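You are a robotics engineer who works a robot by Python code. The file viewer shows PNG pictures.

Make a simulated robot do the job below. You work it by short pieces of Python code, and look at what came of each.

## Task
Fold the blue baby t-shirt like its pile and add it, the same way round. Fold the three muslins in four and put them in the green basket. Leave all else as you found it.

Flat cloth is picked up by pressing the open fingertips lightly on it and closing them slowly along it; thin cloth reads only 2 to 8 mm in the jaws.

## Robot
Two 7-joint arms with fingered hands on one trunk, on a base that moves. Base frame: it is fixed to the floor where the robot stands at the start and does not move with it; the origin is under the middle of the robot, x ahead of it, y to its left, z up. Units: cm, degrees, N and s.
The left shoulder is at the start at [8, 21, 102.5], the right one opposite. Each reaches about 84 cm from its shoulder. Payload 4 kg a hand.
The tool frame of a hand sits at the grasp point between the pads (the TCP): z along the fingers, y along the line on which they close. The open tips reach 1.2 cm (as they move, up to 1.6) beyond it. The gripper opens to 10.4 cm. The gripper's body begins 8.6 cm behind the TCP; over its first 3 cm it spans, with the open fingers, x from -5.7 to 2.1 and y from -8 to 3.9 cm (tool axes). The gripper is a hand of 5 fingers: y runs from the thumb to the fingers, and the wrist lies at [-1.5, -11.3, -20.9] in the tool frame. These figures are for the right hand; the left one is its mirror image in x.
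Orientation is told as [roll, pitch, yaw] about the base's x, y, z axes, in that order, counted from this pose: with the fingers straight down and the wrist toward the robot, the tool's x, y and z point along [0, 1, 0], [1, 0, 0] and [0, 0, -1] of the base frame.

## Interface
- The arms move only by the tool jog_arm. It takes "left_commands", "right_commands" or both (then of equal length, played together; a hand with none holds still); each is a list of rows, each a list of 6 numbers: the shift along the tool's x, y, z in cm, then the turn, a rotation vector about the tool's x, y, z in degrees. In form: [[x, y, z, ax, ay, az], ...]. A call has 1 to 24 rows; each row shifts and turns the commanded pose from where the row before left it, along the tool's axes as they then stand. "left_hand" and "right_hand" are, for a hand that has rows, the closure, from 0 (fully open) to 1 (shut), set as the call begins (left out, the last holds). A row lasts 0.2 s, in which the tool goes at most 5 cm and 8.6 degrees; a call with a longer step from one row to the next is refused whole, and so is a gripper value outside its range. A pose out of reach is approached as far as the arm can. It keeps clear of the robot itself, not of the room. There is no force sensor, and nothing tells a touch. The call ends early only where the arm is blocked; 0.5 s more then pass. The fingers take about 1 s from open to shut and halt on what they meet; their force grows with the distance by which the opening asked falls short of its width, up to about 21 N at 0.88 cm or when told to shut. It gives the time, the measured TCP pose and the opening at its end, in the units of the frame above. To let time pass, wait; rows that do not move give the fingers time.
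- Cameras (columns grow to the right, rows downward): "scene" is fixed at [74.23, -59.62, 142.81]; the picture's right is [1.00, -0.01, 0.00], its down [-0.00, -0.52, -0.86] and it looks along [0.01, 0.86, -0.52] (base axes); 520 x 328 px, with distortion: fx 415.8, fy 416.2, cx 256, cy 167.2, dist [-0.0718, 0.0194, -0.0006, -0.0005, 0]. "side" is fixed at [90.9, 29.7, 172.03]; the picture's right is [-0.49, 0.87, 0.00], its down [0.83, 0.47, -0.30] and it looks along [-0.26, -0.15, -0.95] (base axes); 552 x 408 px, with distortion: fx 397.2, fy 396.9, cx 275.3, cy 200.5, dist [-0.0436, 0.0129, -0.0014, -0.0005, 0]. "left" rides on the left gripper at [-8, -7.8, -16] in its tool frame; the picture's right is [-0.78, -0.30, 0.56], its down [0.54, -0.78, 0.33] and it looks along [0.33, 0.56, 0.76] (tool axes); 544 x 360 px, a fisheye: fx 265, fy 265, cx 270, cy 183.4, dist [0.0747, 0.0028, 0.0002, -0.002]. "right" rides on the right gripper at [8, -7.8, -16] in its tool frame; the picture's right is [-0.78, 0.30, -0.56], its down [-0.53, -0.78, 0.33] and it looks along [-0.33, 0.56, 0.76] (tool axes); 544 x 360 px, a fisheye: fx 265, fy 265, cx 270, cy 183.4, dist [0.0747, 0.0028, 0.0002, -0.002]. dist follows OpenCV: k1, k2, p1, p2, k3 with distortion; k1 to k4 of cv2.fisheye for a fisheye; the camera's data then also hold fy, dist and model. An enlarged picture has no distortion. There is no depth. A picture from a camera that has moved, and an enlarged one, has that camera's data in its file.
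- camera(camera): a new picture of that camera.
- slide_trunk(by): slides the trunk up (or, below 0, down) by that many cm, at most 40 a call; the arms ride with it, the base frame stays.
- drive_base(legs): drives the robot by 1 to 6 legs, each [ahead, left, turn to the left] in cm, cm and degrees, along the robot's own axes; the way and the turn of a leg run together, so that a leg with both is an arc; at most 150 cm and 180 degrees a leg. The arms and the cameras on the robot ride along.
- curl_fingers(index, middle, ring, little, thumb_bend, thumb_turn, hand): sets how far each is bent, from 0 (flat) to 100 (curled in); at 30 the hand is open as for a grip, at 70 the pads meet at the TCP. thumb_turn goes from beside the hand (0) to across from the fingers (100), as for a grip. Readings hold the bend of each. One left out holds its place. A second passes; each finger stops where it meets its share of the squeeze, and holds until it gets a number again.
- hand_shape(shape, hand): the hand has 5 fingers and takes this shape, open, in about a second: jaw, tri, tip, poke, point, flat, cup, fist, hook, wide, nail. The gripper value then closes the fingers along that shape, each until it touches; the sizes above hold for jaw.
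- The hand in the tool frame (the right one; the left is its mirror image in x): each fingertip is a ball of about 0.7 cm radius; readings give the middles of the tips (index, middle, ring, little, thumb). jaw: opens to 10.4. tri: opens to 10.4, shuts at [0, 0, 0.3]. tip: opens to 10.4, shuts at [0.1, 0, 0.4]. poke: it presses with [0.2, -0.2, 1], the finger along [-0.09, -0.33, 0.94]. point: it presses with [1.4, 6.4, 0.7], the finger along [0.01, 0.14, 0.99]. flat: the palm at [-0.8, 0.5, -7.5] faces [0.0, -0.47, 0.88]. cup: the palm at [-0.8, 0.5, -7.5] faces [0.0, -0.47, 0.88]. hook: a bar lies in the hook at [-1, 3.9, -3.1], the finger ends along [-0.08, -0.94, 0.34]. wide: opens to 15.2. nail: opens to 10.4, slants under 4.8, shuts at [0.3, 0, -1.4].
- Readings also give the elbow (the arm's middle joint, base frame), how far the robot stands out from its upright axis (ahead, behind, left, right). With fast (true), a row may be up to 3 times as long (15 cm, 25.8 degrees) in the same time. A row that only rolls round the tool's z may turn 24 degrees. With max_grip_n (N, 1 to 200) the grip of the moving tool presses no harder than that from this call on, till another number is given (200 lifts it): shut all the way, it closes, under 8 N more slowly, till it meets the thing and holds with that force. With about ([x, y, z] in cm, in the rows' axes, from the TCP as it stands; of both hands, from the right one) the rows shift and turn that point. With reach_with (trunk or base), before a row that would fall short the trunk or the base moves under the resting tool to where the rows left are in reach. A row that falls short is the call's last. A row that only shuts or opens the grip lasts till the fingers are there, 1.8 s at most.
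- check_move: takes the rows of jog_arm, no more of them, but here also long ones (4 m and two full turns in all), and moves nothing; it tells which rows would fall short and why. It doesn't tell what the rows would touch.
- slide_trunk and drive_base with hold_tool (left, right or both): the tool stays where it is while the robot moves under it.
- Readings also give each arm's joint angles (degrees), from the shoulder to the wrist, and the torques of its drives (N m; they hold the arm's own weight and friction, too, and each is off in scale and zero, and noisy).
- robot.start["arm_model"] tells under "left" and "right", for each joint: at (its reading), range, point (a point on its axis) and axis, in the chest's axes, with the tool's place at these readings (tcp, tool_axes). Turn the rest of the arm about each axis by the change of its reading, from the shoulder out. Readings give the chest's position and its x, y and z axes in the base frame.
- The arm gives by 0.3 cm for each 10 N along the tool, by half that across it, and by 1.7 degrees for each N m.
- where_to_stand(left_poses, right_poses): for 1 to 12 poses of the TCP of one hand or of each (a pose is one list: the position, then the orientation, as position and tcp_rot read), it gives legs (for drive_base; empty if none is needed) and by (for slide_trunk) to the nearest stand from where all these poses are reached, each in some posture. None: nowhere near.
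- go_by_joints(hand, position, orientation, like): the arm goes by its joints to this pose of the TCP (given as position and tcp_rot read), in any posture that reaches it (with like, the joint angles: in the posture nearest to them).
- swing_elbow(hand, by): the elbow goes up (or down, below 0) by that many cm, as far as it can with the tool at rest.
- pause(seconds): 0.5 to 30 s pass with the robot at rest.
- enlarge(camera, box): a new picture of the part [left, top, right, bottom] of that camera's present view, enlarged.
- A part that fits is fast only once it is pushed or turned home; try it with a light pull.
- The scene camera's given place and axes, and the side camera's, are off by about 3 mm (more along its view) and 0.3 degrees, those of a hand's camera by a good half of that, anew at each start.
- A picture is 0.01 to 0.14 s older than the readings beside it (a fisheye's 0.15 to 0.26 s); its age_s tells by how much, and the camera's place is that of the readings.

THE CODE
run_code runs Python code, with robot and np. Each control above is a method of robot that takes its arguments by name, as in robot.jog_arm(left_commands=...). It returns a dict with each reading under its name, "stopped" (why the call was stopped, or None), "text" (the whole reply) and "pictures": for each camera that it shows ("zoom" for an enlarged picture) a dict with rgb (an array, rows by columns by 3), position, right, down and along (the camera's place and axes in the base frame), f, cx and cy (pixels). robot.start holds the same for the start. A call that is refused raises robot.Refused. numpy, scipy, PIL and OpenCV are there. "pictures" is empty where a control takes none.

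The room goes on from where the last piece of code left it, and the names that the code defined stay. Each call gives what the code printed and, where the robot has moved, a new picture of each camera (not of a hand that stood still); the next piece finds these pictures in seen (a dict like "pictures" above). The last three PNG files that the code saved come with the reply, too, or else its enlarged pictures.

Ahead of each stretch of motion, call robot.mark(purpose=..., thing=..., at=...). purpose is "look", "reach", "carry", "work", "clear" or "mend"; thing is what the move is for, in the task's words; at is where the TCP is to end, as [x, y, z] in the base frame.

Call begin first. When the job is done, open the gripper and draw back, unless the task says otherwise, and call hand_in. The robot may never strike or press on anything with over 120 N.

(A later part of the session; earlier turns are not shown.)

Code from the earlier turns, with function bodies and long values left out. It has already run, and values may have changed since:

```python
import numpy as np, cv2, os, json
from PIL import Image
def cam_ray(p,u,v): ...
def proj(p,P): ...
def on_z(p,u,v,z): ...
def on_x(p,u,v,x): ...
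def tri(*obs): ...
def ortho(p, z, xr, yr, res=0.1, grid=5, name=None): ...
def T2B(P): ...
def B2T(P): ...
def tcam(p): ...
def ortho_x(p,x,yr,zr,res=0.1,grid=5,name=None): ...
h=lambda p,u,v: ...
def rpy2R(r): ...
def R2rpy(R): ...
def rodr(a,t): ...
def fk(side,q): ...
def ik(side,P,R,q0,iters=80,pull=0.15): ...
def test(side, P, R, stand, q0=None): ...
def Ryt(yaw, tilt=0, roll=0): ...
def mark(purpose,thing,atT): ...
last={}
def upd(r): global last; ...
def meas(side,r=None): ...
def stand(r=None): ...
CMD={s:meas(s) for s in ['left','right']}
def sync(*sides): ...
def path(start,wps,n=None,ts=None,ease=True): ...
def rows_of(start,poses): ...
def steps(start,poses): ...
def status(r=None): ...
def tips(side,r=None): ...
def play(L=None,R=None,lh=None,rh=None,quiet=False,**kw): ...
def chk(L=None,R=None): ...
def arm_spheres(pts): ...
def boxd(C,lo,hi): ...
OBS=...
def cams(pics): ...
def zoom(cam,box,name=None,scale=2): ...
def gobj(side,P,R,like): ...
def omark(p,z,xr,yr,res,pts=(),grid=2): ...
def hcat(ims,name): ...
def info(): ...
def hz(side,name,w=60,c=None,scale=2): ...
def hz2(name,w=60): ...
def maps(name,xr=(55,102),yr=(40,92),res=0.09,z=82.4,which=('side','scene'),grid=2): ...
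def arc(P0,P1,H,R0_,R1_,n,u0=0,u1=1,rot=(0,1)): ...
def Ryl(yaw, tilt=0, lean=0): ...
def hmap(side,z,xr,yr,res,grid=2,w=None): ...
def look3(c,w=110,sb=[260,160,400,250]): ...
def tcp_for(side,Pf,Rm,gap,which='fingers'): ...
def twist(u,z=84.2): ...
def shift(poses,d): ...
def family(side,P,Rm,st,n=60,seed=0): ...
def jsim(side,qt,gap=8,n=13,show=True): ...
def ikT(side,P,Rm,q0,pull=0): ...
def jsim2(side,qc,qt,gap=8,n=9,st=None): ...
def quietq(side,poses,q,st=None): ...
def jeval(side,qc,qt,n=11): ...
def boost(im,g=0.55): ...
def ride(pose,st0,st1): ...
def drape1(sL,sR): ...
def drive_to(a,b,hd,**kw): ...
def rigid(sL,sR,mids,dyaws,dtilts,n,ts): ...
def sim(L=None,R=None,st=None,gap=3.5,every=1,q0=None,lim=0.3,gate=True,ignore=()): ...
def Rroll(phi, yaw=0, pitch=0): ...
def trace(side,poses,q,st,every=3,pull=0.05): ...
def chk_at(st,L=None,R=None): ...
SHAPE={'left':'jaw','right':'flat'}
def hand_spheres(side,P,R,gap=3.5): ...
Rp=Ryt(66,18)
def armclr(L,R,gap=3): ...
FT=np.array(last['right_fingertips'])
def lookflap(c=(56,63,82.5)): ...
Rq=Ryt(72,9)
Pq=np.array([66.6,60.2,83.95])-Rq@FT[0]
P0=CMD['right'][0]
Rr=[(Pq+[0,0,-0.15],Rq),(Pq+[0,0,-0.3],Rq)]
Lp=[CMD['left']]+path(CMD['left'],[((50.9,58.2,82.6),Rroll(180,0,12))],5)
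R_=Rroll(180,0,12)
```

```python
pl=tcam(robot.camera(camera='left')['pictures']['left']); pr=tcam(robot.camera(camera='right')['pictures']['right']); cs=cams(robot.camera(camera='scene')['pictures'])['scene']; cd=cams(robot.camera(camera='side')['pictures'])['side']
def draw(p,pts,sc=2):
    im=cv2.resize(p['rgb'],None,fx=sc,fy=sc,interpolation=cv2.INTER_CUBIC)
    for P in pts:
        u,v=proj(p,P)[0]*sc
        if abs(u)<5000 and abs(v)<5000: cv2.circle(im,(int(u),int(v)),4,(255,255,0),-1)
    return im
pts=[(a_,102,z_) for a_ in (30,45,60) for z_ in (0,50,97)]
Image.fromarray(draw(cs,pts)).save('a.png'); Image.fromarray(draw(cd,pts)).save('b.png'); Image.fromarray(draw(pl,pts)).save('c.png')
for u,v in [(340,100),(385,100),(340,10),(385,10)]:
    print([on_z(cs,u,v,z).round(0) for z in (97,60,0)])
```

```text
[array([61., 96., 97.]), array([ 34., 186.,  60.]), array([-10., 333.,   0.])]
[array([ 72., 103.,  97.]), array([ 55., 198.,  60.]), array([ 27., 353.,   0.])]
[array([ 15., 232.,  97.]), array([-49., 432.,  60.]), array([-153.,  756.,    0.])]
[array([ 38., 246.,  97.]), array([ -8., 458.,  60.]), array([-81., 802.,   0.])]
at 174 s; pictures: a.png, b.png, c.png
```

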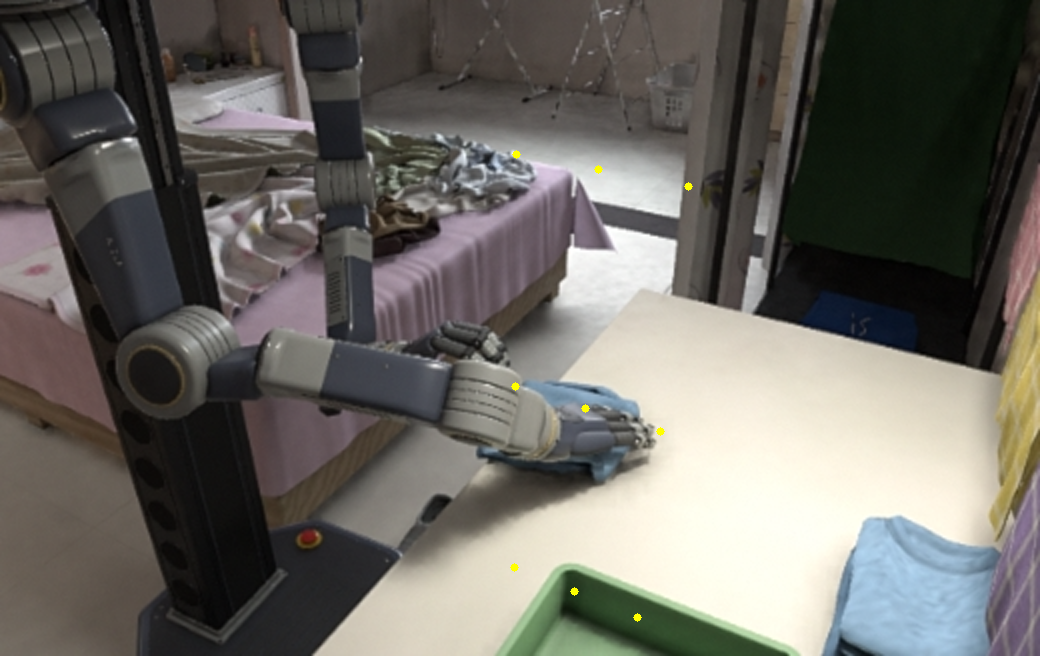

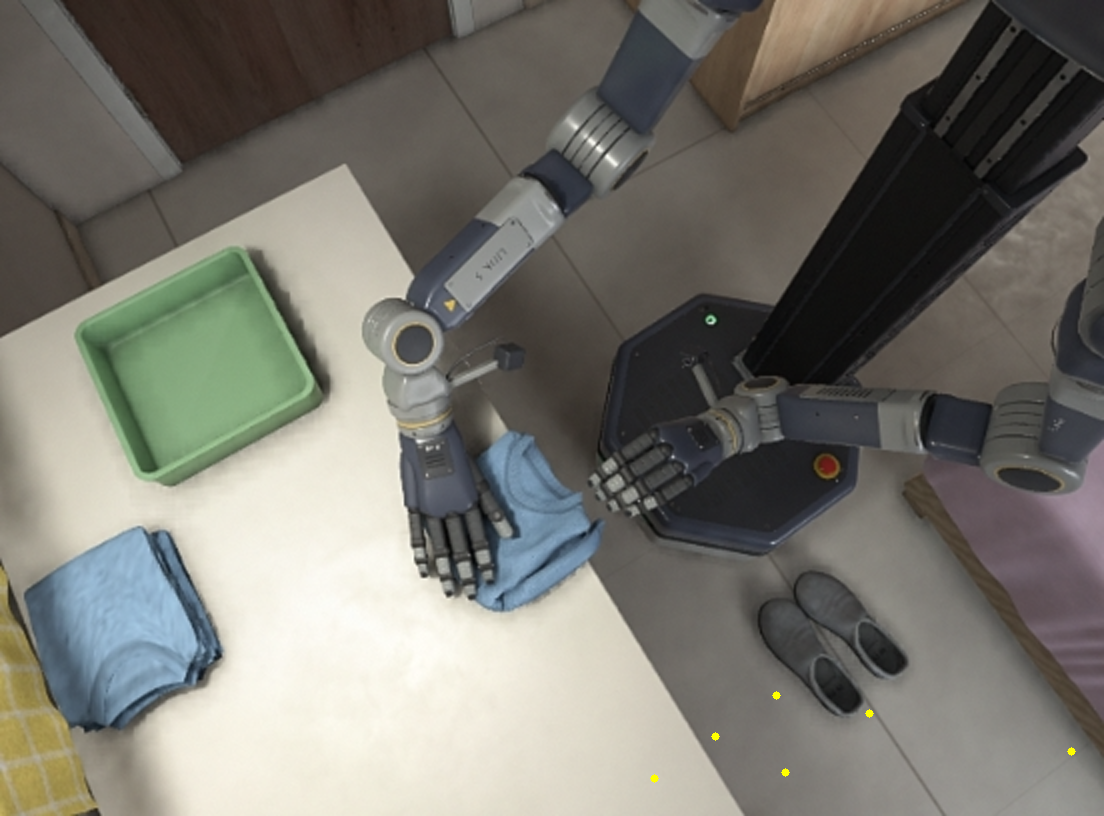

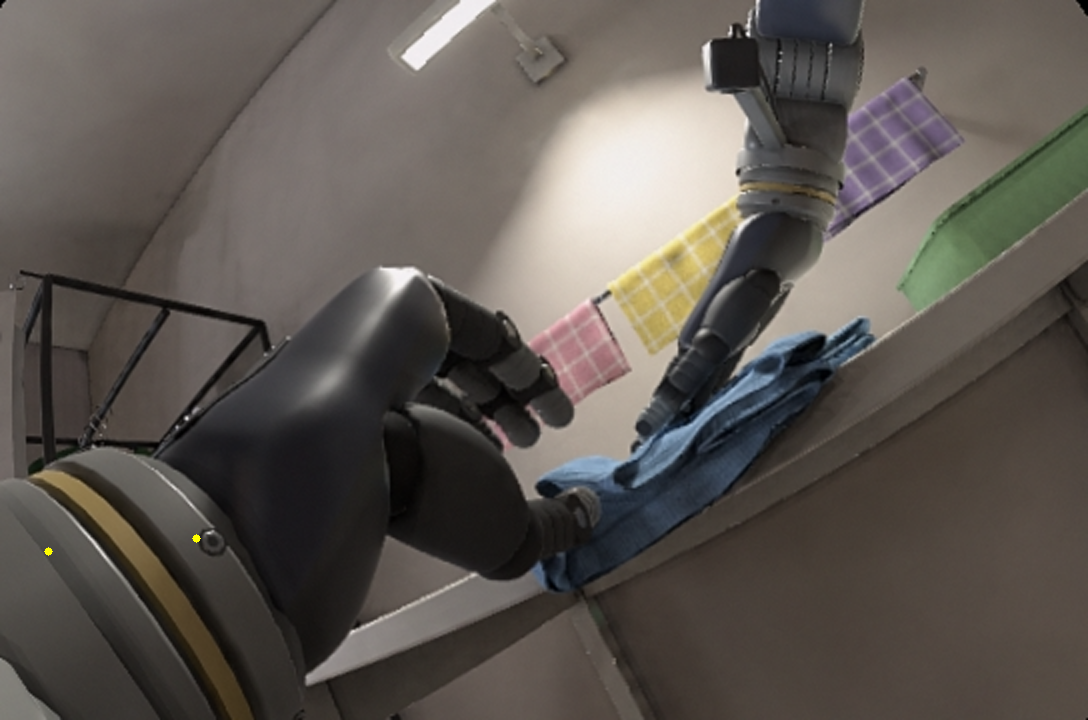

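```python
n=20
Lp=path(CMD['left'],[((47,68,86),Ryt(-14,70)),((52,76,88),Ryt(-50,55)),((58,79,87.5),Ryt(-78,32))],n,ts=[0.3,0.65,1])
Rr=path(CMD['right'],[((64.5,51,84),Ryt(72,13)),((54,52,88),Ryt(58,48)),((50.0,54.6,84.6),Ryt(44,66))],n,ts=[0.18,0.62,1])
print(steps(CMD['left'],Lp),steps(CMD['right'],Rr),armclr(Lp,Rr))
st=stand()
q=trace('left',Lp,np.array(last['left_joint angles']),st,2); q=trace('right',Rr,np.array(last['right_joint angles']),st,2)
q=sim(Lp,Rr,gap=2.5,gate=False); chk(Lp,Rr)
```

```text
(np.float64(1.97), np.float64(7.13)) (np.float64(2.07), np.float64(5.48)) [10.1, 11.0, 12.0, 13.1, 14.2, 15.0, 15.5, 15.6, 16.0, 16.2, 16.7, 17.6, 18.2, 18.8, 19.1, 19.4, 19.7, 19.9, 20.1, 20.1]
   l 0 [49.8 58.9 84.2] q [-55. -14.   0.  62.  47.  79. -36.] mg 36 err 0.0 elb [12. 79. 98.] wr [27. 61. 79.]
   l 2 [48.5 61.7 84.7] q [-56. -22.   4.  68.  44.  75. -31.] mg 40 err 0.0 elb [10. 82. 99.] wr [25. 65. 80.]
   l 4 [47.4 64.9 85.4] q [-58. -30.   9.  74.  40.  71. -24.] mg 36 err 0.0 elb [  8.  86. 101.] wr [24. 70. 81.]
   l 6 [47.  68.3 86.1] q [-63. -38.  16.  78.  36.  67. -15.] mg 28 err 0.0 elb [  7.  89. 104.] wr [25. 76. 83.]
   l 8 [48.2 71.7 87. ] q [-75. -48.  28.  80.  30.  60.   1.] mg 18 err 0.0 elb [ 10.  94. 108.] wr [28. 84. 86.]
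   l 10 [50.5 74.6 87.8] q [-87. -57.  39.  76.  22.  60.  19.] mg 9 err 0.0 elb [ 14.  98. 111.] wr [34. 91. 89.]
   l 12 [52.6 76.5 88. ] q [-97. -61.  49.  68.  10.  63.  37.] mg 5 err 0.0 elb [ 18.  99. 113.] wr [40. 96. 92.]
   l 14 [54.5 77.8 88. ] q [-104.  -62.   58.   62.   -5.   66.   50.] mg 3 err 0.0 elb [ 21.  99. 113.] wr [45. 99. 95.]
   l 16 [56.1 78.6 87.8] q [-107.  -59.   73.   55.  -25.   72.   62.] mg 0 err 4.2 elb [ 22.  98. 111.] wr [ 49. 101.  97.]
   l 18 [57.5 78.9 87.6] q [-107.  -56.   87.   50.  -42.   80.   69.] mg 0 err 14.2 elb [ 22.  97. 110.] wr [ 49. 104.  99.]
   l 19 [58.  79.  87.5] q [-107.  -56.   89.   48.  -46.   82.   70.] mg 0 err 18.4 elb [ 22.  97. 110.] wr [ 49. 106.  99.]
   r 0 [64.9 51.1 80.5] q [   9.   30.  -26.   59. -125.   63.  112.] mg 39 err 0.0 elb [33. 28. 99.] wr [62. 37. 99.]
   r 2 [64.8 51.  82.5] q [  11.   29.  -27.   63. -124.   65.  114.] mg 40 err 0.0 elb [33. 27. 99.] wr [ 62.  36. 101.]
   r 4 [64.4 51.  84.3] q [  13.   28.  -28.   67. -122.   66.  114.] mg 42 err 0.0 elb [32. 27. 99.] wr [ 61.  35. 102.]
   r 6 [62.4 51.1 85.8] q [  17.   18.  -26.   76. -117.   63.  109.] mg 47 err 0.0 elb [27. 27. 97.] wr [ 56.  33. 100.]
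   r 8 [58.7 51.4 87.1] q [  21.    6.  -24.   85. -111.   60.  101.] mg 53 err 0.0 elb [21. 29. 96.] wr [51. 32. 98.]
   r 10 [55.1 51.8 87.9] q [  24.   -6.  -21.   89. -100.   59.   88.] mg 56 err 0.0 elb [15. 31. 97.] wr [45. 32. 95.]
   r 12 [53.  52.3 87.9] q [ 25. -14. -21.  89. -88.  57.  74.] mg 52 err 0.0 elb [11. 33. 97.] wr [41. 32. 92.]
   r 14 [51.6 53.  87.2] q [ 27. -19. -22.  86. -78.  57.  61.] mg 47 err 0.0 elb [ 9. 34. 98.] wr [38. 34. 89.]
   r 16 [50.7 53.7 86.2] q [ 30. -21. -24.  81. -68.  58.  49.] mg 45 err 0.0 elb [ 8. 35. 99.] wr [36. 35. 86.]
   r 18 [50.1 54.4 85.1] q [ 33. -22. -28.  75. -61.  61.  40.] mg 44 err 0.0 elb [ 8. 36. 99.] wr [34. 36. 84.]
   r 19 [50.  54.6 84.6] q [ 34. -21. -29.  72. -59.  62.  37.] mg 45 err 0.0 elb [ 9. 36. 99.] wr [34. 37. 83.]
{'left reach': (-18.4, 19), 'left margin': (0.0, 16), 'left table': (5.1, 17), 'right table': (3.3, 0)} {'left': array([-107.,  -55.,   92.,   48.,  -48.,   82.,   70.]), 'right': array([ 43., -23., -32.,  72., -64.,  66.,  38.])}
left hand would fall short: row 18, 19, 20 (row 18: joint 1 at its end (1 is at the shoulder); short by 1.0 cm and 4.0 degrees; another posture of the arm reaches the last pose; with reach_with the robot looks for a place from which the rows are in reach)
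left fingertips at the last pose, as now bent (base frame): [[88.1, 39.1, 88.2], [89.7, 38.5, 88.2], [91.4, 38.2, 88.6], [93.0, 38.2, 89.7], [89.7, 42.1, 86.2]]
right fingertips at the last pose, as now bent (base frame): [[71.6, 24.7, 94.3], [72.9, 22.8, 95.0], [72.7, 20.4, 94.6], [71.3, 17.8, 92.9], [67.3, 26.6, 91.6]]
at 174 s; pictures: scene, side
```

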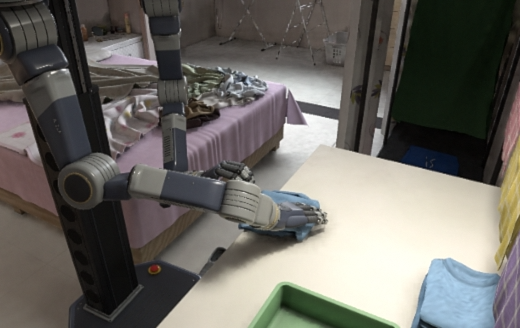

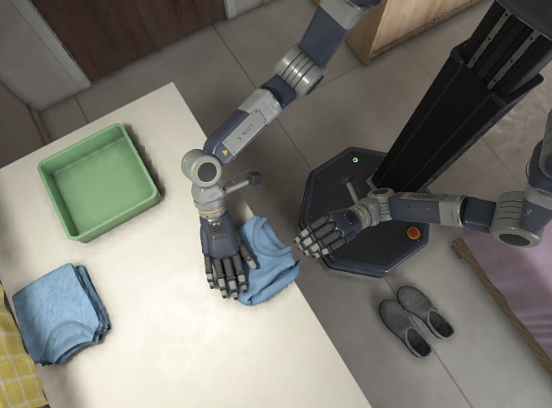

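```python
st=stand(); Rz_=rodr([0,0,1],np.radians(st[2])); o_=np.array([st[0],st[1],st[3]])
qL=np.array(last['left_joint angles'])
Pt,Rt=np.array([58,79,88.5]),Ryt(-78,32)
fam=family('left',Pt,Rt,st,70)
for q,mg,el in fam:
    if mg>12: print(q.round(0),round(mg),el.round(0),np.round(jeval('left',qL,q),1))
```

```text
[  46.   38.  -27.   48.   83. -103. -102.] 12 [ 29.  86. 102.] [20.6 -4.2 -2.1 12.2]
[ 48.  39. -34.  48. -92. 101.  78.] 14 [ 28.  87. 102.] [22.6 -2.9  2.7  0. ]
[ 49.  39. -34.  48. -92. 101.  78.] 14 [ 28.  87. 102.] [22.6 -2.9  2.6  0. ]
[ 50.  40. -38.  48. -90. 100.  78.] 15 [ 28.  87. 102.] [22.9 -2.7  2.4  0. ]
[ 54.  43. -49.  48. -81.  96.  78.] 19 [ 27.  89. 103.] [23.9 -2.2  1.8  0. ]
[  54.   43.  -49.   48.   99.  -96. -102.] 19 [ 27.  89. 103.] [20.9 -4.2 -2.7 10.6]
[ 55.  44. -53.  48. -78.  95.  78.] 20 [ 27.  90. 104.] [24.3 -2.   1.5  0. ]
[ 55.  44. -53.  48. -78.  95.  78.] 20 [ 27.  90. 104.] [24.3 -2.   1.5  0. ]
[  60.   49.  -70.   48.  116.  -89. -105.] 26 [ 26.  93. 106.] [21.7 -4.2 -3.6  8.8]
[ 60.  50. -72.  48. -63.  88.  75.] 27 [ 26.  93. 106.] [26.4 -1.4 -0.3  0. ]
[ 61.  54. -83.  48. -52.  84.  73.] 31 [ 27.  95. 109.] [27.8 -1.2 -1.4  0. ]
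[  61.   55.  -84.   48.  129.  -84. -108.] 31 [ 27.  95. 109.] [22.5 -4.2 -3.8  7.7]
[ 61.  57. -89.  48. -46.  82.  71.] 33 [ 27.  96. 110.] [28.6 -1.  -2.   0. ]
[  61.   63. -101.   48.  147.  -79. -113.] 17 [ 28.  97. 113.] [23.8 -4.2 -4.1  6.5]
[  59.   68. -113.   48.  -19.   76.   61.] 34 [ 29.  98. 116.] [31.7 -0.7 -2.2  0. ]
[  59.   68. -114.   48.  -17.   76.   61.] 33 [ 30.  98. 116.] [31.8 -0.7 -2.1  0. ]
at 174 s; pictures: none, as the robot has not moved
```

```python
def jeval2(side,qc,qt,other=None,n=13,gap=3):
    ps=[fk(side,qc+(qt-qc)*u) for u in np.linspace(0,1,n)]
    P=np.array([Rz_@p[0]+o_ for p in ps]); d=P[-1]-P[0]; t=np.clip((P-P[0])@d/(d@d),0,1); dev=np.linalg.norm(P-P[0]-t[:,None]*d,axis=1).max()
    os_='right' if side=='left' else 'left'; Co,ro=hand_spheres(os_,*(other or CMD[os_]),3)
    tb=[];oh=[];pk=[]
    for p in ps:
        C,rr=hand_spheres(side,Rz_@p[0]+o_,Rz_@p[1],gap); tb.append((boxd(C,*OBS['table'])-rr).min()); pk.append((boxd(C,(52.4,47,80),(70,65,85.3))-rr).min()); oh.append((np.linalg.norm(C[:,None]-Co[None],axis=2)-rr[:,None]-ro[None]).min())
    return np.round([dev,min(tb),min(pk),min(oh),min(P[0,2],P[-1,2])-P[:,2].min()],1)
Ps,Rs=np.array([47.5,62,88]),Ryt(-5,72)
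for nm,qs in (('now',qL),('after jog',ikT('left',Ps,Rs,qL))):
  print(nm,qs.round(0))
  for P_,y_,t_ in [((52,76,90),-50,55),((55,76,90),-60,45),((57,77,90),-68,38),((54,78,92),-60,42)]:
    for q0 in ([10,10,0,70,-70,60,50],[35,15,-30,70,-70,70,60]):
        qt=ikT('left',P_,Ryt(y_,t_),q0); print('  ',P_,y_,t_,qt.round(0),jeval2('left',qs,qt))
```

```text
now [-55. -11.  -1.  59.  49.  81. -37.]
   (52, 76, 90) -50 55 [ 33.   5.  14.  74. -91. 100.  80.] [16.9  4.8  0.5  8.8  0. ]
   (52, 76, 90) -50 55 [ 62.   5. -18.  74. -88.  97.  80.] [17.4  4.8  0.5  9.   0. ]
   (55, 76, 90) -60 45 [  34.   16.    7.   70. -101.  103.   84.] [19.5  4.8  0.5  8.3  0. ]
   (55, 76, 90) -60 45 [ 58.  17. -25.  70. -91.  96.  85.] [20.3  4.8  0.5  7.1  0. ]
   (57, 77, 90) -68 38 [  34.   26.    2.   62. -107.  106.   84.] [20.9  4.   0.5  6.7  0. ]
   (57, 77, 90) -68 38 [ 53.  28. -30.  62. -92.  97.  85.] [22.1  4.1  0.   5.2  0. ]
   (54, 78, 92) -60 42 [  36.   18.    8.   74. -104.  107.   89.] [20.8  4.8  0.5  8.6  0. ]
   (54, 78, 92) -60 42 [ 60.  19. -25.  74. -93.  99.  90.] [21.6  4.8  0.5  7.6  0. ]
after jog [-56. -28.   2.  80.  47.  71. -36.]
   (52, 76, 90) -50 55 [ 33.   5.  14.  74. -91. 100.  80.] [15.5  6.6  4.2 13.5  0. ]
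   (52, 76, 90) -50 55 [ 62.   5. -18.  74. -88.  97.  80.] [16.5  6.6  4.2 13.   0. ]
   (55, 76, 90) -60 45 [  34.   16.    7.   70. -101.  103.   84.] [17.6  5.4  4.2 11.   0. ]
   (55, 76, 90) -60 45 [ 58.  17. -25.  70. -91.  96.  85.] [19.1  5.4  4.2  9.9  0. ]
   (57, 77, 90) -68 38 [  34.   26.    2.   62. -107.  106.   84.] [18.8  5.4  4.2  8.6  0. ]
   (57, 77, 90) -68 38 [ 53.  28. -30.  62. -92.  97.  85.] [20.9  5.4  3.6  7.9  0. ]
   (54, 78, 92) -60 42 [  36.   18.    8.   74. -104.  107.   89.] [19.2  7.7  4.2 12.3  0. ]
   (54, 78, 92) -60 42 [ 60.  19. -25.  74. -93.  99.  90.] [20.7  7.7  4.2 10.7  0. ]
at 174 s; pictures: none, as the robot has not moved
```

```python
n=18
Lp=path(CMD['left'],[((48.5,66,86),Ryt(4,58)),((51,71,85),Ryt(8,30))],n,ts=[0.45,1])
Rr=path(CMD['right'],[((64.5,51,84),Ryt(72,13)),((54,52,88),Ryt(60,48)),((50.0,54.3,84.6),Ryt(48,64))],n,ts=[0.18,0.62,1])
print(steps(CMD['left'],Lp),steps(CMD['right'],Rr),min(armclr(Lp,Rr)))
q=trace('left',Lp,np.array(last['left_joint angles']),st,4)
q=sim(Lp,Rr,gap=2.5)
mark('mend','blue baby t-shirt',Rr[-1][0])
play(Lp,Rr,quiet=True)
upd(robot.hand_shape(shape='jaw',hand='right')); SHAPE['right']='jaw'
status(); info(); lookflap((55,59,83))
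```

```text
(np.float64(1.2), np.float64(3.66)) (np.float64(2.28), np.float64(5.98)) 7.3
   l 0 [50.2 58.5 84.2] q [-55. -13.  -1.  62.  50.  79. -38.] mg 36 err 0.0 elb [12. 79. 97.] wr [27. 60. 79.]
   l 4 [49.  62.5 85.4] q [-52. -23.  -1.  77.  55.  69. -43.] mg 43 err 0.0 elb [ 9. 83. 99.] wr [25. 63. 83.]
   l 8 [48.5 66.6 86. ] q [-47. -32.   1.  92.  64.  56. -50.] mg 34 err 0.0 elb [  5.  85. 102.] wr [25. 66. 89.]
   l 12 [49.3 69.5 85.8] q [-38. -35.   5. 104.  83.  36. -69.] mg 31 err 0.0 elb [  2.  83. 103.] wr [27. 69. 94.]
   l 16 [50.7 70.9 85.2] q [ -34.  -32.    9.  109.  116.   30. -102.] mg 34 err 0.0 elb [  3.  81. 102.] wr [30. 70. 97.]
   l 17 [51. 71. 85.] q [ -35.  -31.   11.  109.  122.   31. -107.] mg 35 err 0.0 elb [  3.  81. 101.] wr [31. 70. 97.]
{'left table': (7.2, 17), 'right table': (3.4, 0), 'arms': (7.3, 17)} {'left': array([ -31.,  -31.,    9.,  109.,  122.,   29., -109.]), 'right': array([ 40., -21., -30.,  74., -68.,  65.,  44.])}
t 179.2 stopped None stand [ 11.   50.9   2.8 126.3]
 left: P [51.08 71.06 85.01] rpy [ -0.2 -30.4   8. ] err [0.08 0.06 0.01] 0.4 gap 2.46 q [ -41.  -32.   13.  109.  120.   33. -103.] elb [  3.9  82.7 101.6]
 right: P [50.03 54.3  84.49] rpy [ -0.5 -64.1  48.7] err [ 0.03 -0.   -0.11] 0.3 gap 9.7 q [ 27. -19. -24.  74. -61.  62.  42.] elb [ 8.9 34.4 98.5]
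left tips [[52.97 70.72 85.66] [52.84 72.42 85.62] [52.41 74.05 85.98] [49.55 70.8  83.74]] bend [61.0, 60.0, 61.0, 60.0, 60.0, 100.0] tq [0.65, -0.67, 2.12, 6.66, -0.75, -0.16, 0.04]
right tips [[51.43 56.76 89.83] [52.69 55.76 89.81] [53.88 54.41 90.22] [48.01 53.48 79.5 ]] bend [30.0, 29.0, 28.0, 28.0, 32.0, 88.0] tq [-0.6, -0.13, -0.47, 5.13, 0.52, 0.86, 0.06]
at 180 s; pictures: scene, right, left, side, a.png, b.png, c.png
```

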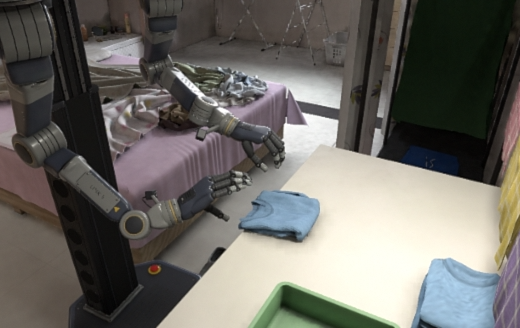

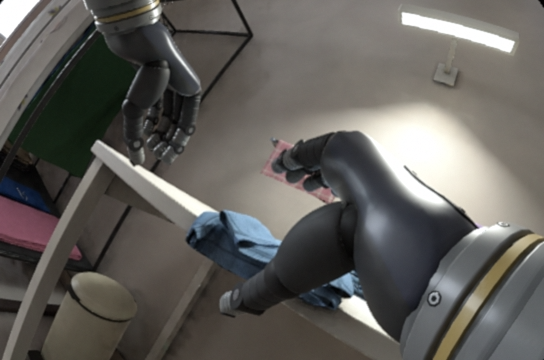

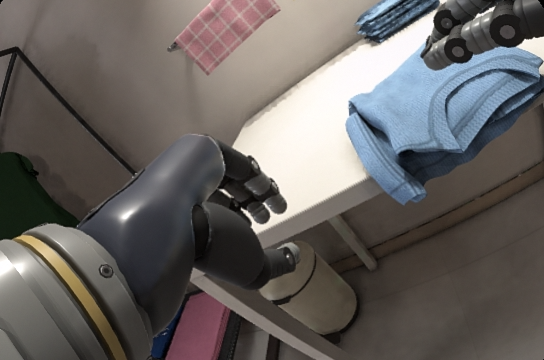

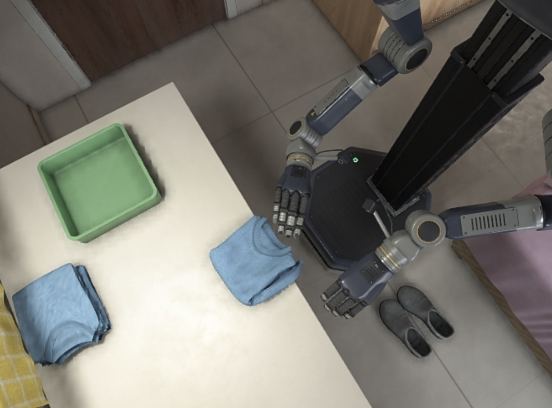

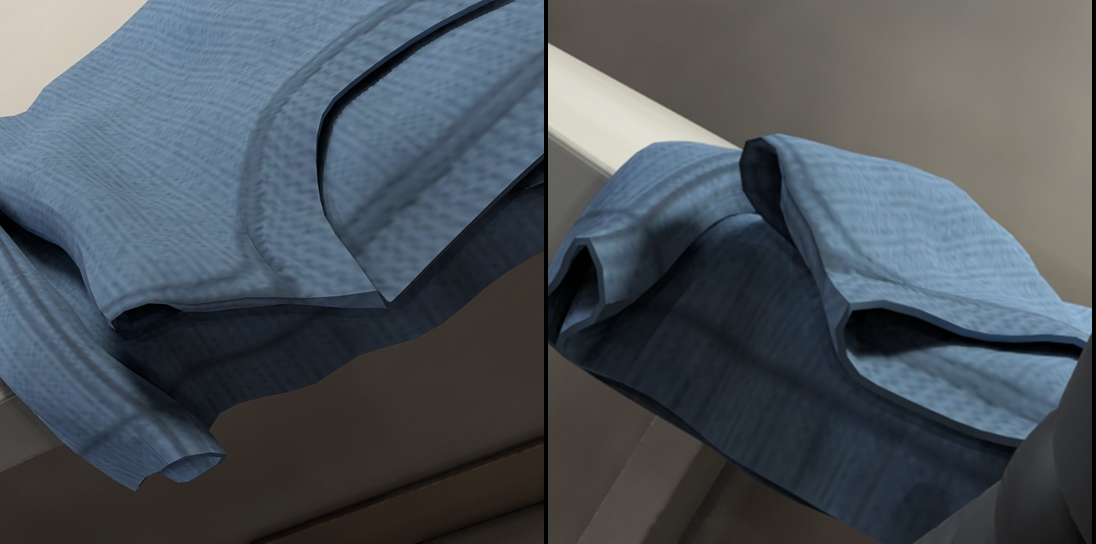

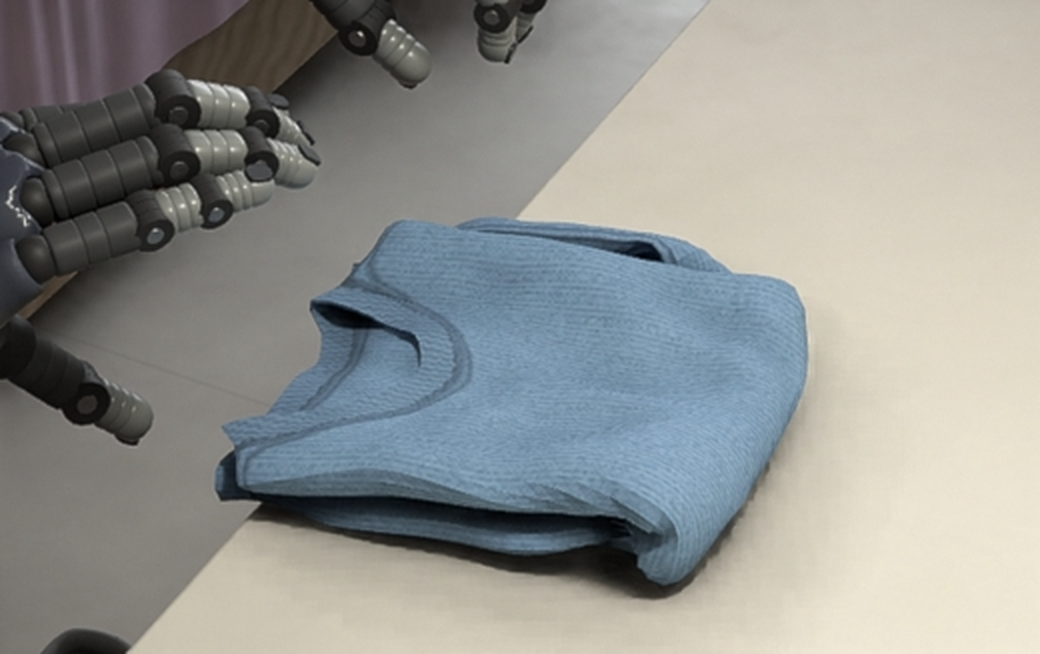

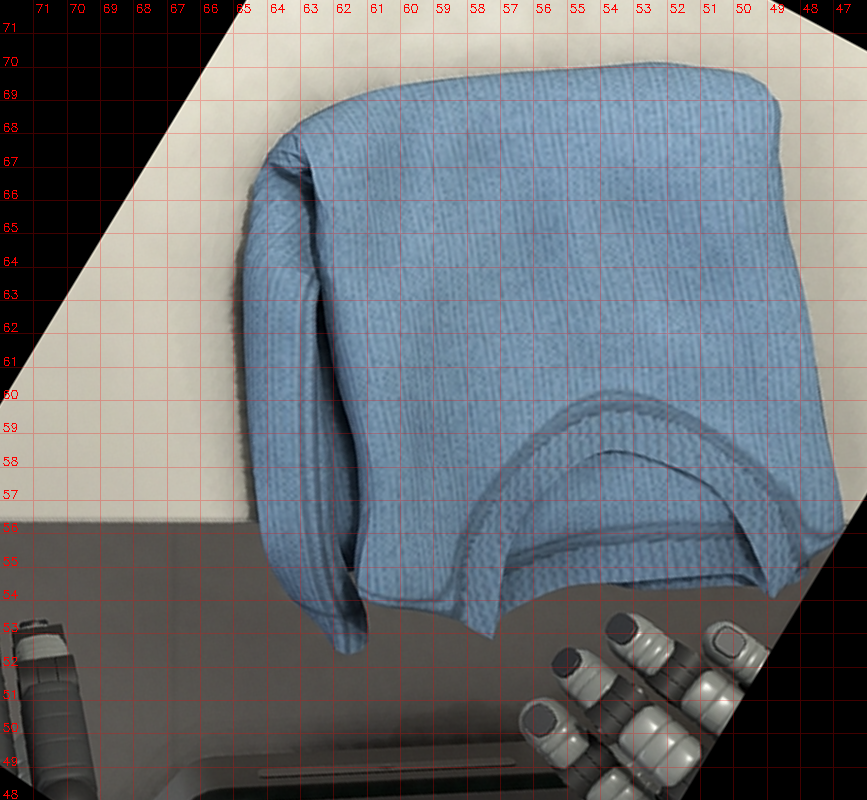

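```python
c=np.array((55,59,83)); a2=hz('left',None,60,c=c); b2=hz('right',None,45,c=c)
print('collar corner',tri((a2,388,305),(b2,300,305)))
print('shoulder corner',tri((a2,112,325),(b2,197,148)))
print('hem corner',tri((a2,222,455),(b2,42,238)))
print('mouth right end',tri((a2,195,310),(b2,245,240)))
print(tips('right').round(2),last['right_bend'])
```

```text
collar corner (array([52.8, 57.1, 82.7]), [0.05, 0.05])
shoulder corner (array([54.4, 61.3, 83.9]), [0.05, 0.05])
hem corner (array([51.7, 60.8, 81.6]), [0.18, 0.18])
mouth right end (array([54.8, 59.7, 83. ]), [0.03, 0.03])
[[51.4 56.8 89.8]
 [52.7 55.8 89.8]
 [53.9 54.4 90.2]
 [53.8 51.9 90.6]
 [48.  53.5 79.5]] [30.0, 29.0, 28.0, 28.0, 32.0, 88.0]
at 180 s; pictures: 478_zoom.png, 480_zoom.png
```

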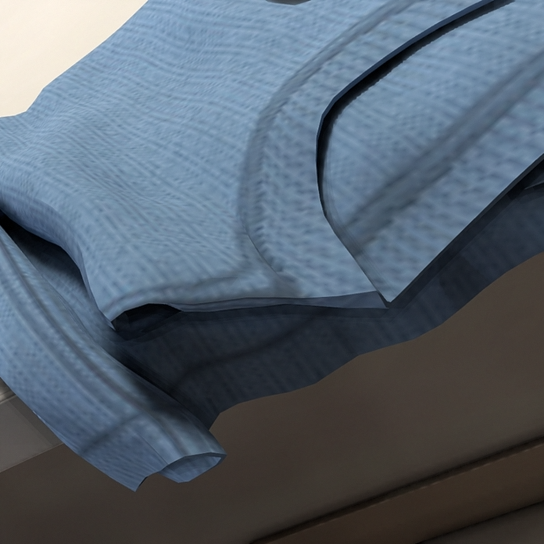

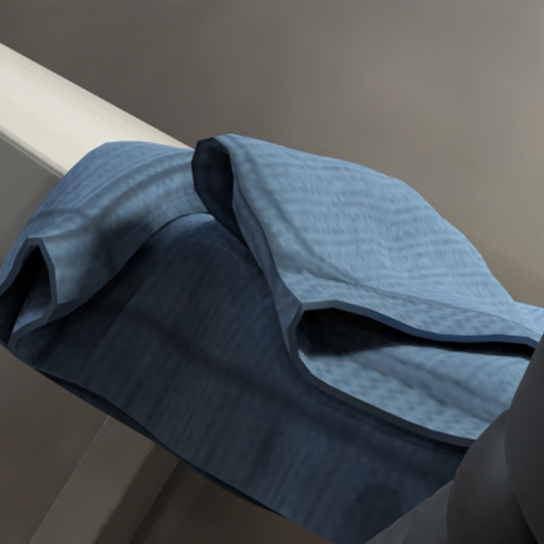

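```python
Rg=Ryt(48,64); off=Rg@np.array([0,-2.0,0.3])
W=[(np.array(p)-off,Rg) for p in [(50.3,57.0,81.2),(53,58.7,81.45),(54.85,59.25,81.9)]]
Rr=path(CMD['right'],W,10,ts=[0.45,0.75,1])
q=sim(None,Rr,gap=2.5); print(W[-1][0])
mark('mend','blue baby t-shirt',W[-1][0])
play(None,Rr,rh=0.76,max_grip_n=20); info()
a2=hz('left',None,70,c=c); b2=hz('right',None,50,c=c); hcat([a2['rgb'],b2['rgb']],'a.png')
```

```text
{'left table': (7.2, 9), 'right table': (2.5, 9)} {'left': array([ -45.,  -32.,   16.,  109.,  121.,   35., -102.]), 'right': array([ 31.,  -5., -49.,  62., -38.,  48.,  29.])}
[55.3 59.7 83.8]
t 182.0 stopped None stand [ 11.   50.9   2.8 126.3]
 left: P [51.11 71.06 85.  ] rpy [ -0.2 -30.4   8. ] err [0.11 0.06 0.  ] 0.4 gap 2.46 q [ -41.  -32.   13.  109.  120.   33. -103.] elb [  3.9  82.7 101.6]
 right: P [55.2  59.6  83.79] rpy [ -0.3 -63.9  48.7] err [-0.06 -0.1  -0.04] 0.5 gap 2.45 q [ 30.  -5. -47.  63. -40.  49.  30.] elb [15.6 30.8 96.3]
left tips [[52.99 70.72 85.65] [52.86 72.42 85.61] [52.43 74.05 85.97] [49.58 70.8  83.73]] bend [61.0, 60.0, 61.0, 60.0, 60.0, 100.0] tq [0.63, -0.6, 2.04, 6.72, -0.76, -0.19, 0.02]
right tips [[55.49 60.86 85.33] [56.74 59.7  85.33] [57.89 58.55 85.68] [54.8  59.13 81.75]] bend [60.0, 61.0, 60.0, 60.0, 61.0, 100.0] tq [-0.48, 0.67, 0.29, 5.45, 0.33, 1.23, 0.06]
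at 182 s; pictures: scene, right, side, a.png
```

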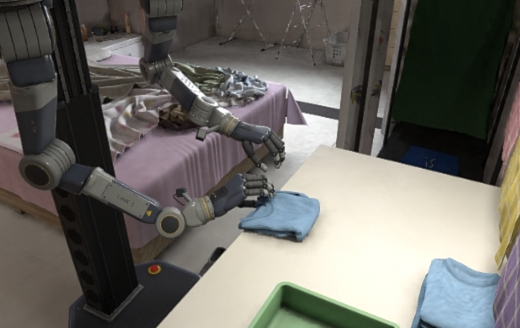

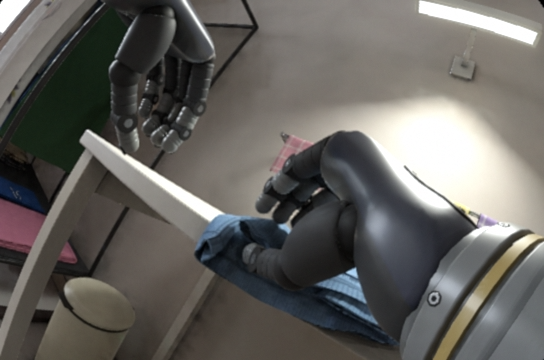

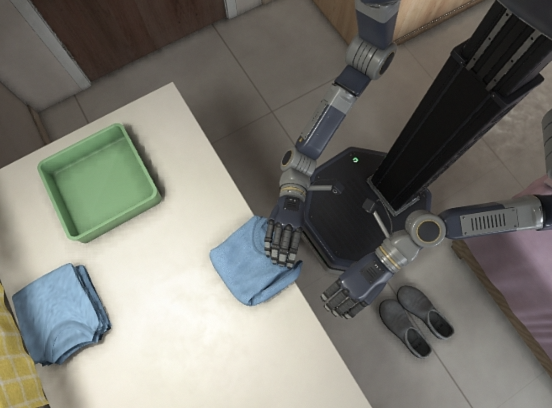

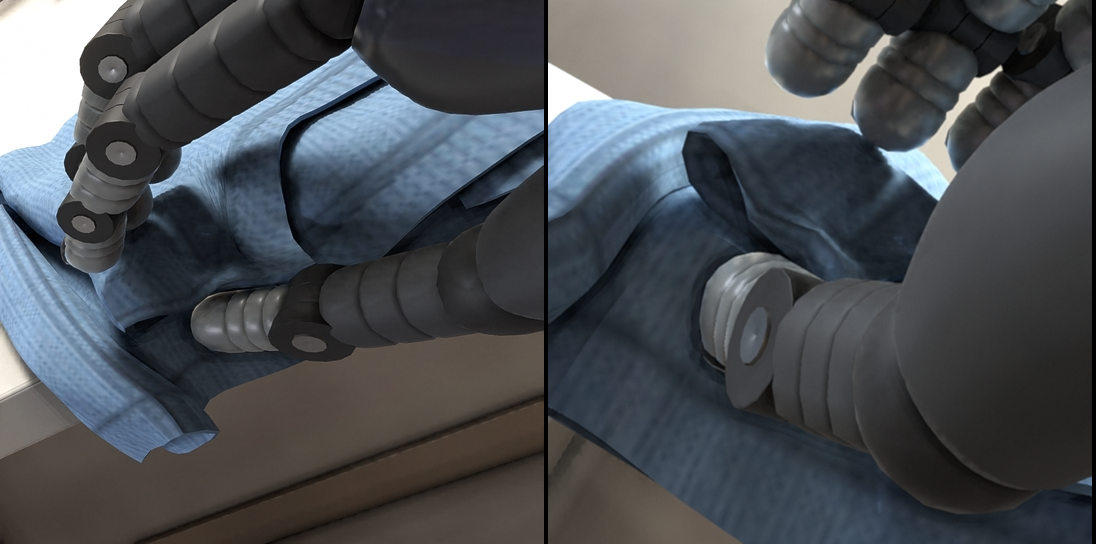

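```python
print('shoulder corner',tri((a2,122,328),(b2,140,150)))
for u,v in [(150,315),(175,303),(200,290),(240,280)]: print(on_z(a2,u,v,83.4))
a3=hz('left','a.png',35,c=np.array([55,59.7,83])); b3=hz('right','b.png',28,c=np.array([55,59.7,83]))
```

```text
shoulder corner (array([54.8, 61.4, 83.4]), [0.15, 0.15])
[54.9 60.6 83.4]
[54.9 60.  83.4]
[54.9 59.4 83.4]
[54.5 58.6 83.4]
at 182 s; pictures: a.png, b.png
```

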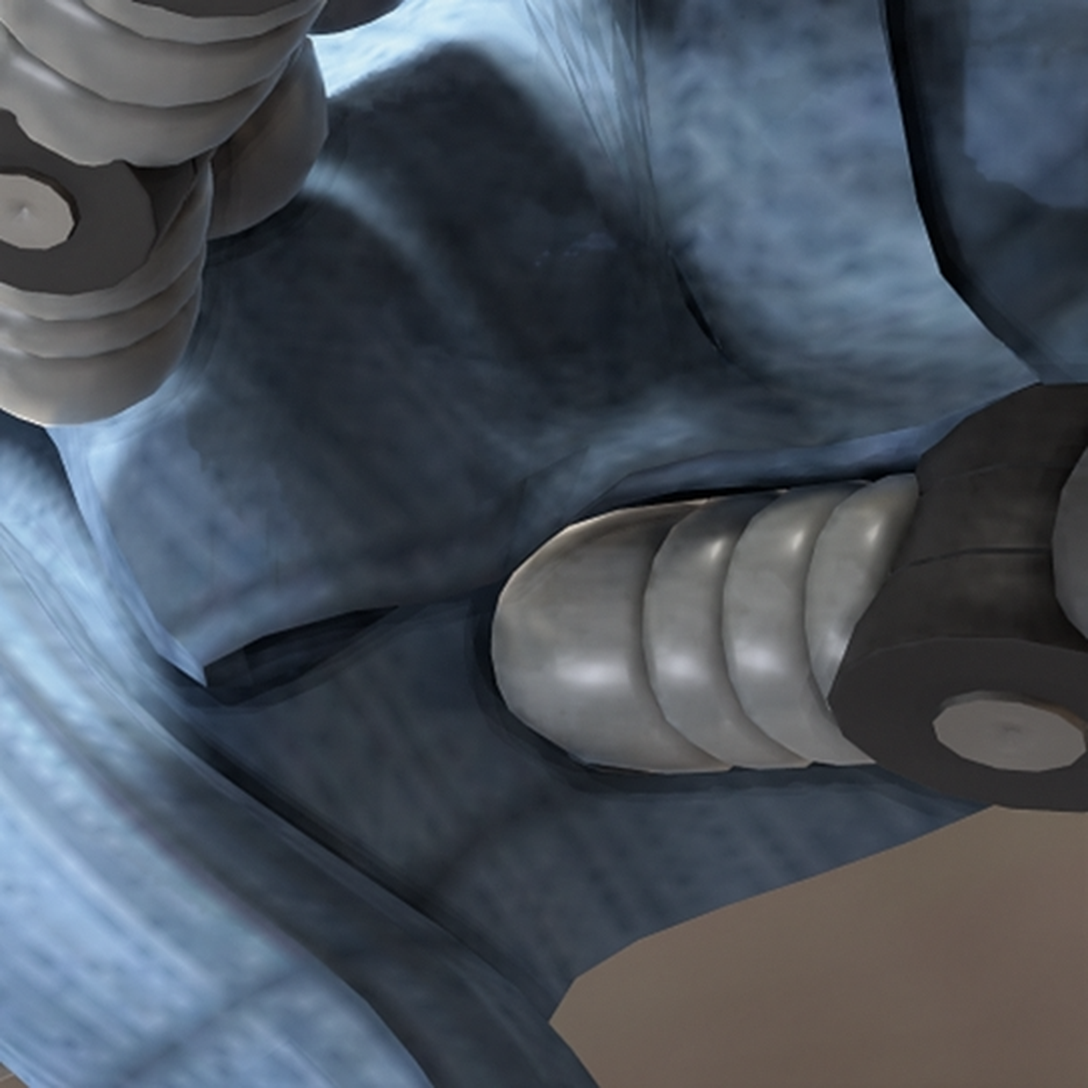

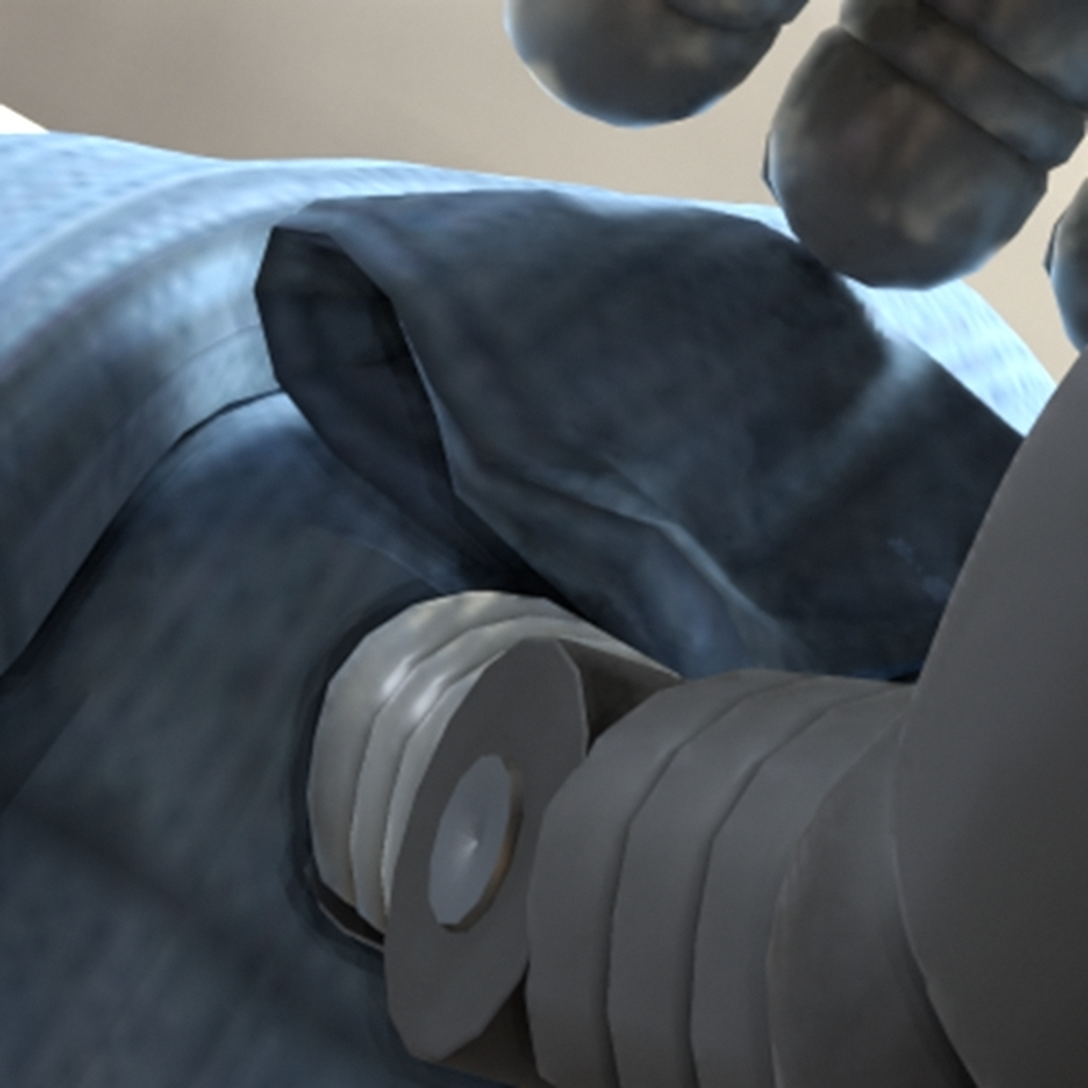

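```python
P=CMD['right'][0].copy()
play(None,[(P+[0.05,0.4,-0.05],Rg),(P+[0.15,0.8,-0.05],Rg)],quiet=True)
play(None,[(P+[0.25,0.8,0.0],Rg),(P+[0.5,0.8,0.15],Rg),(P+[0.6,0.8,0.3],Rg),(P+[0.6,0.8,0.4],Rg)],rh=1,max_grip_n=14); info()
a2=hz('left',None,60,c=c); b2=hz('right',None,45,c=c); hcat([a2['rgb'],b2['rgb']],'a.png')
```

```text
t 184.2 stopped None stand [ 11.   50.9   2.8 126.3]
 left: P [51.11 71.06 85.  ] rpy [ -0.2 -30.4   8. ] err [0.11 0.06 0.  ] 0.4 gap 2.46 q [ -41.  -32.   13.  109.  120.   33. -103.] elb [  3.9  82.7 101.6]
 right: P [55.95 60.26 84.16] rpy [ -0.4 -63.9  48.6] err [ 0.1  -0.25 -0.07] 0.3 gap 0.0 q [ 30.  -3. -50.  62. -36.  46.  28.] elb [16.6 30.  96.2]
left tips [[52.99 70.72 85.65] [52.86 72.42 85.61] [52.43 74.05 85.97] [49.58 70.8  83.73]] bend [61.0, 60.0, 61.0, 60.0, 60.0, 100.0] tq [0.7, -0.4, 2.27, 6.73, -0.79, -0.17, 0.05]
right tips [[55.94 61.2  84.41] [57.21 60.09 84.46] [58.13 58.62 84.37] [55.84 60.23 83.12]] bend [68.0, 70.0, 71.0, 71.0, 70.0, 100.0] tq [-0.75, 1.67, -0.03, 5.28, 0.32, 1.19, 0.02]
at 185 s; pictures: scene, right, side, a.png
```

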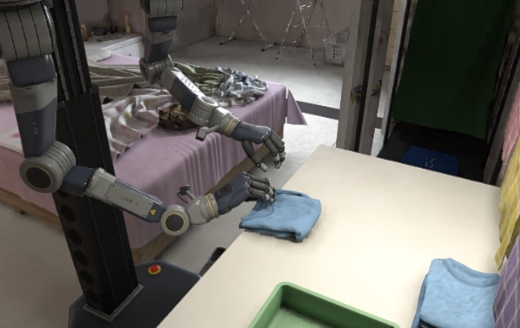

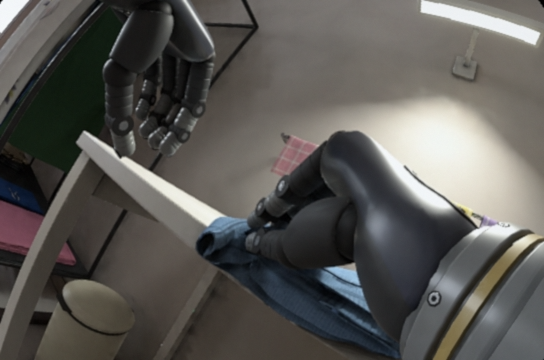

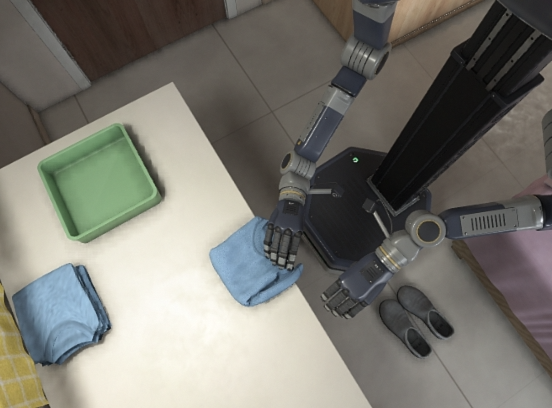

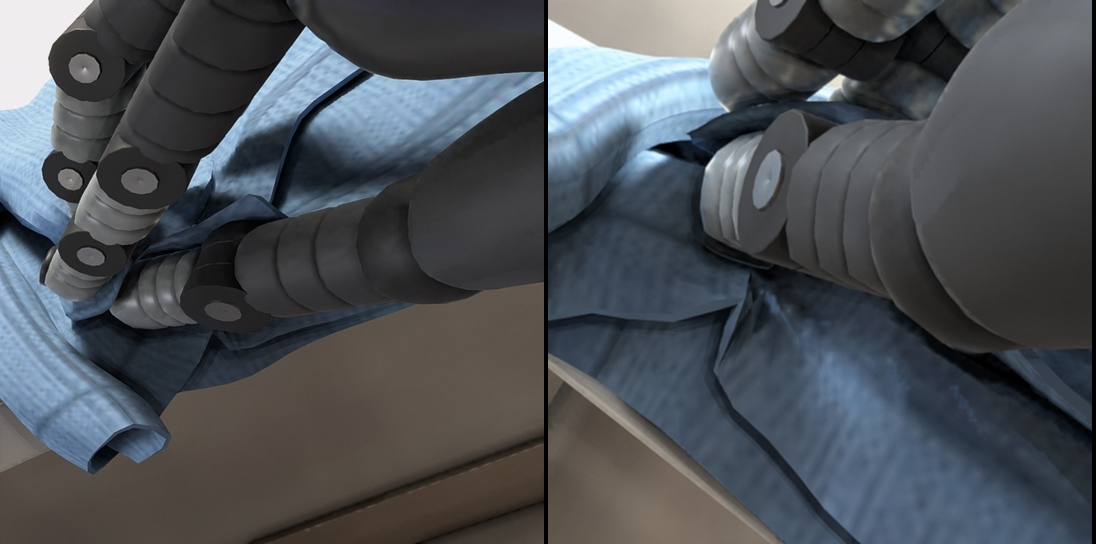

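```python
Rr=path(CMD['right'],[((56.4,59.7,88.0),Ryt(54,54))],6)
q=sim(None,Rr,gap=0)
mark('mend','blue baby t-shirt',Rr[-1][0])
play(None,Rr,max_grip_n=20); info(); lookflap((57,60,85))
```

```text
{'left table': (7.1, 0), 'right table': (2.1, 0), 'arms': (6.3, 4)} {'left': array([ -44.,  -32.,   15.,  109.,  121.,   35., -102.]), 'right': array([ 25.,  -5., -40.,  79., -73.,  38.,  66.])}
t 186.5 stopped None stand [ 11.   50.9   2.8 126.3]
 left: P [51.11 71.06 85.  ] rpy [ -0.2 -30.4   8. ] err [0.11 0.06 0.  ] 0.4 gap 2.46 q [ -41.  -32.   13.  109.  120.   33. -103.] elb [  3.9  82.7 101.6]
 right: P [56.45 59.51 87.95] rpy [  0.1 -53.6  53.8] err [ 0.05 -0.19 -0.05] 0.4 gap 0.0 q [ 25.  -5. -39.  80. -74.  39.  66.] elb [15.5 30.4 96.2]
left tips [[52.99 70.72 85.65] [52.86 72.42 85.61] [52.43 74.05 85.97] [49.58 70.8  83.73]] bend [61.0, 60.0, 61.0, 60.0, 60.0, 100.0] tq [0.5, -0.55, 1.95, 6.44, -0.75, -0.17, 0.02]
right tips [[56.21 60.37 88.03] [57.64 59.38 87.96] [58.68 58.02 87.82] [56.32 59.32 87.06]] bend [69.0, 70.0, 72.0, 72.0, 70.0, 100.0] tq [-0.88, 2.86, -0.2, 6.17, 0.49, 0.42, 0.12]
at 187 s; pictures: scene, right, side, a.png, b.png, c.png
```

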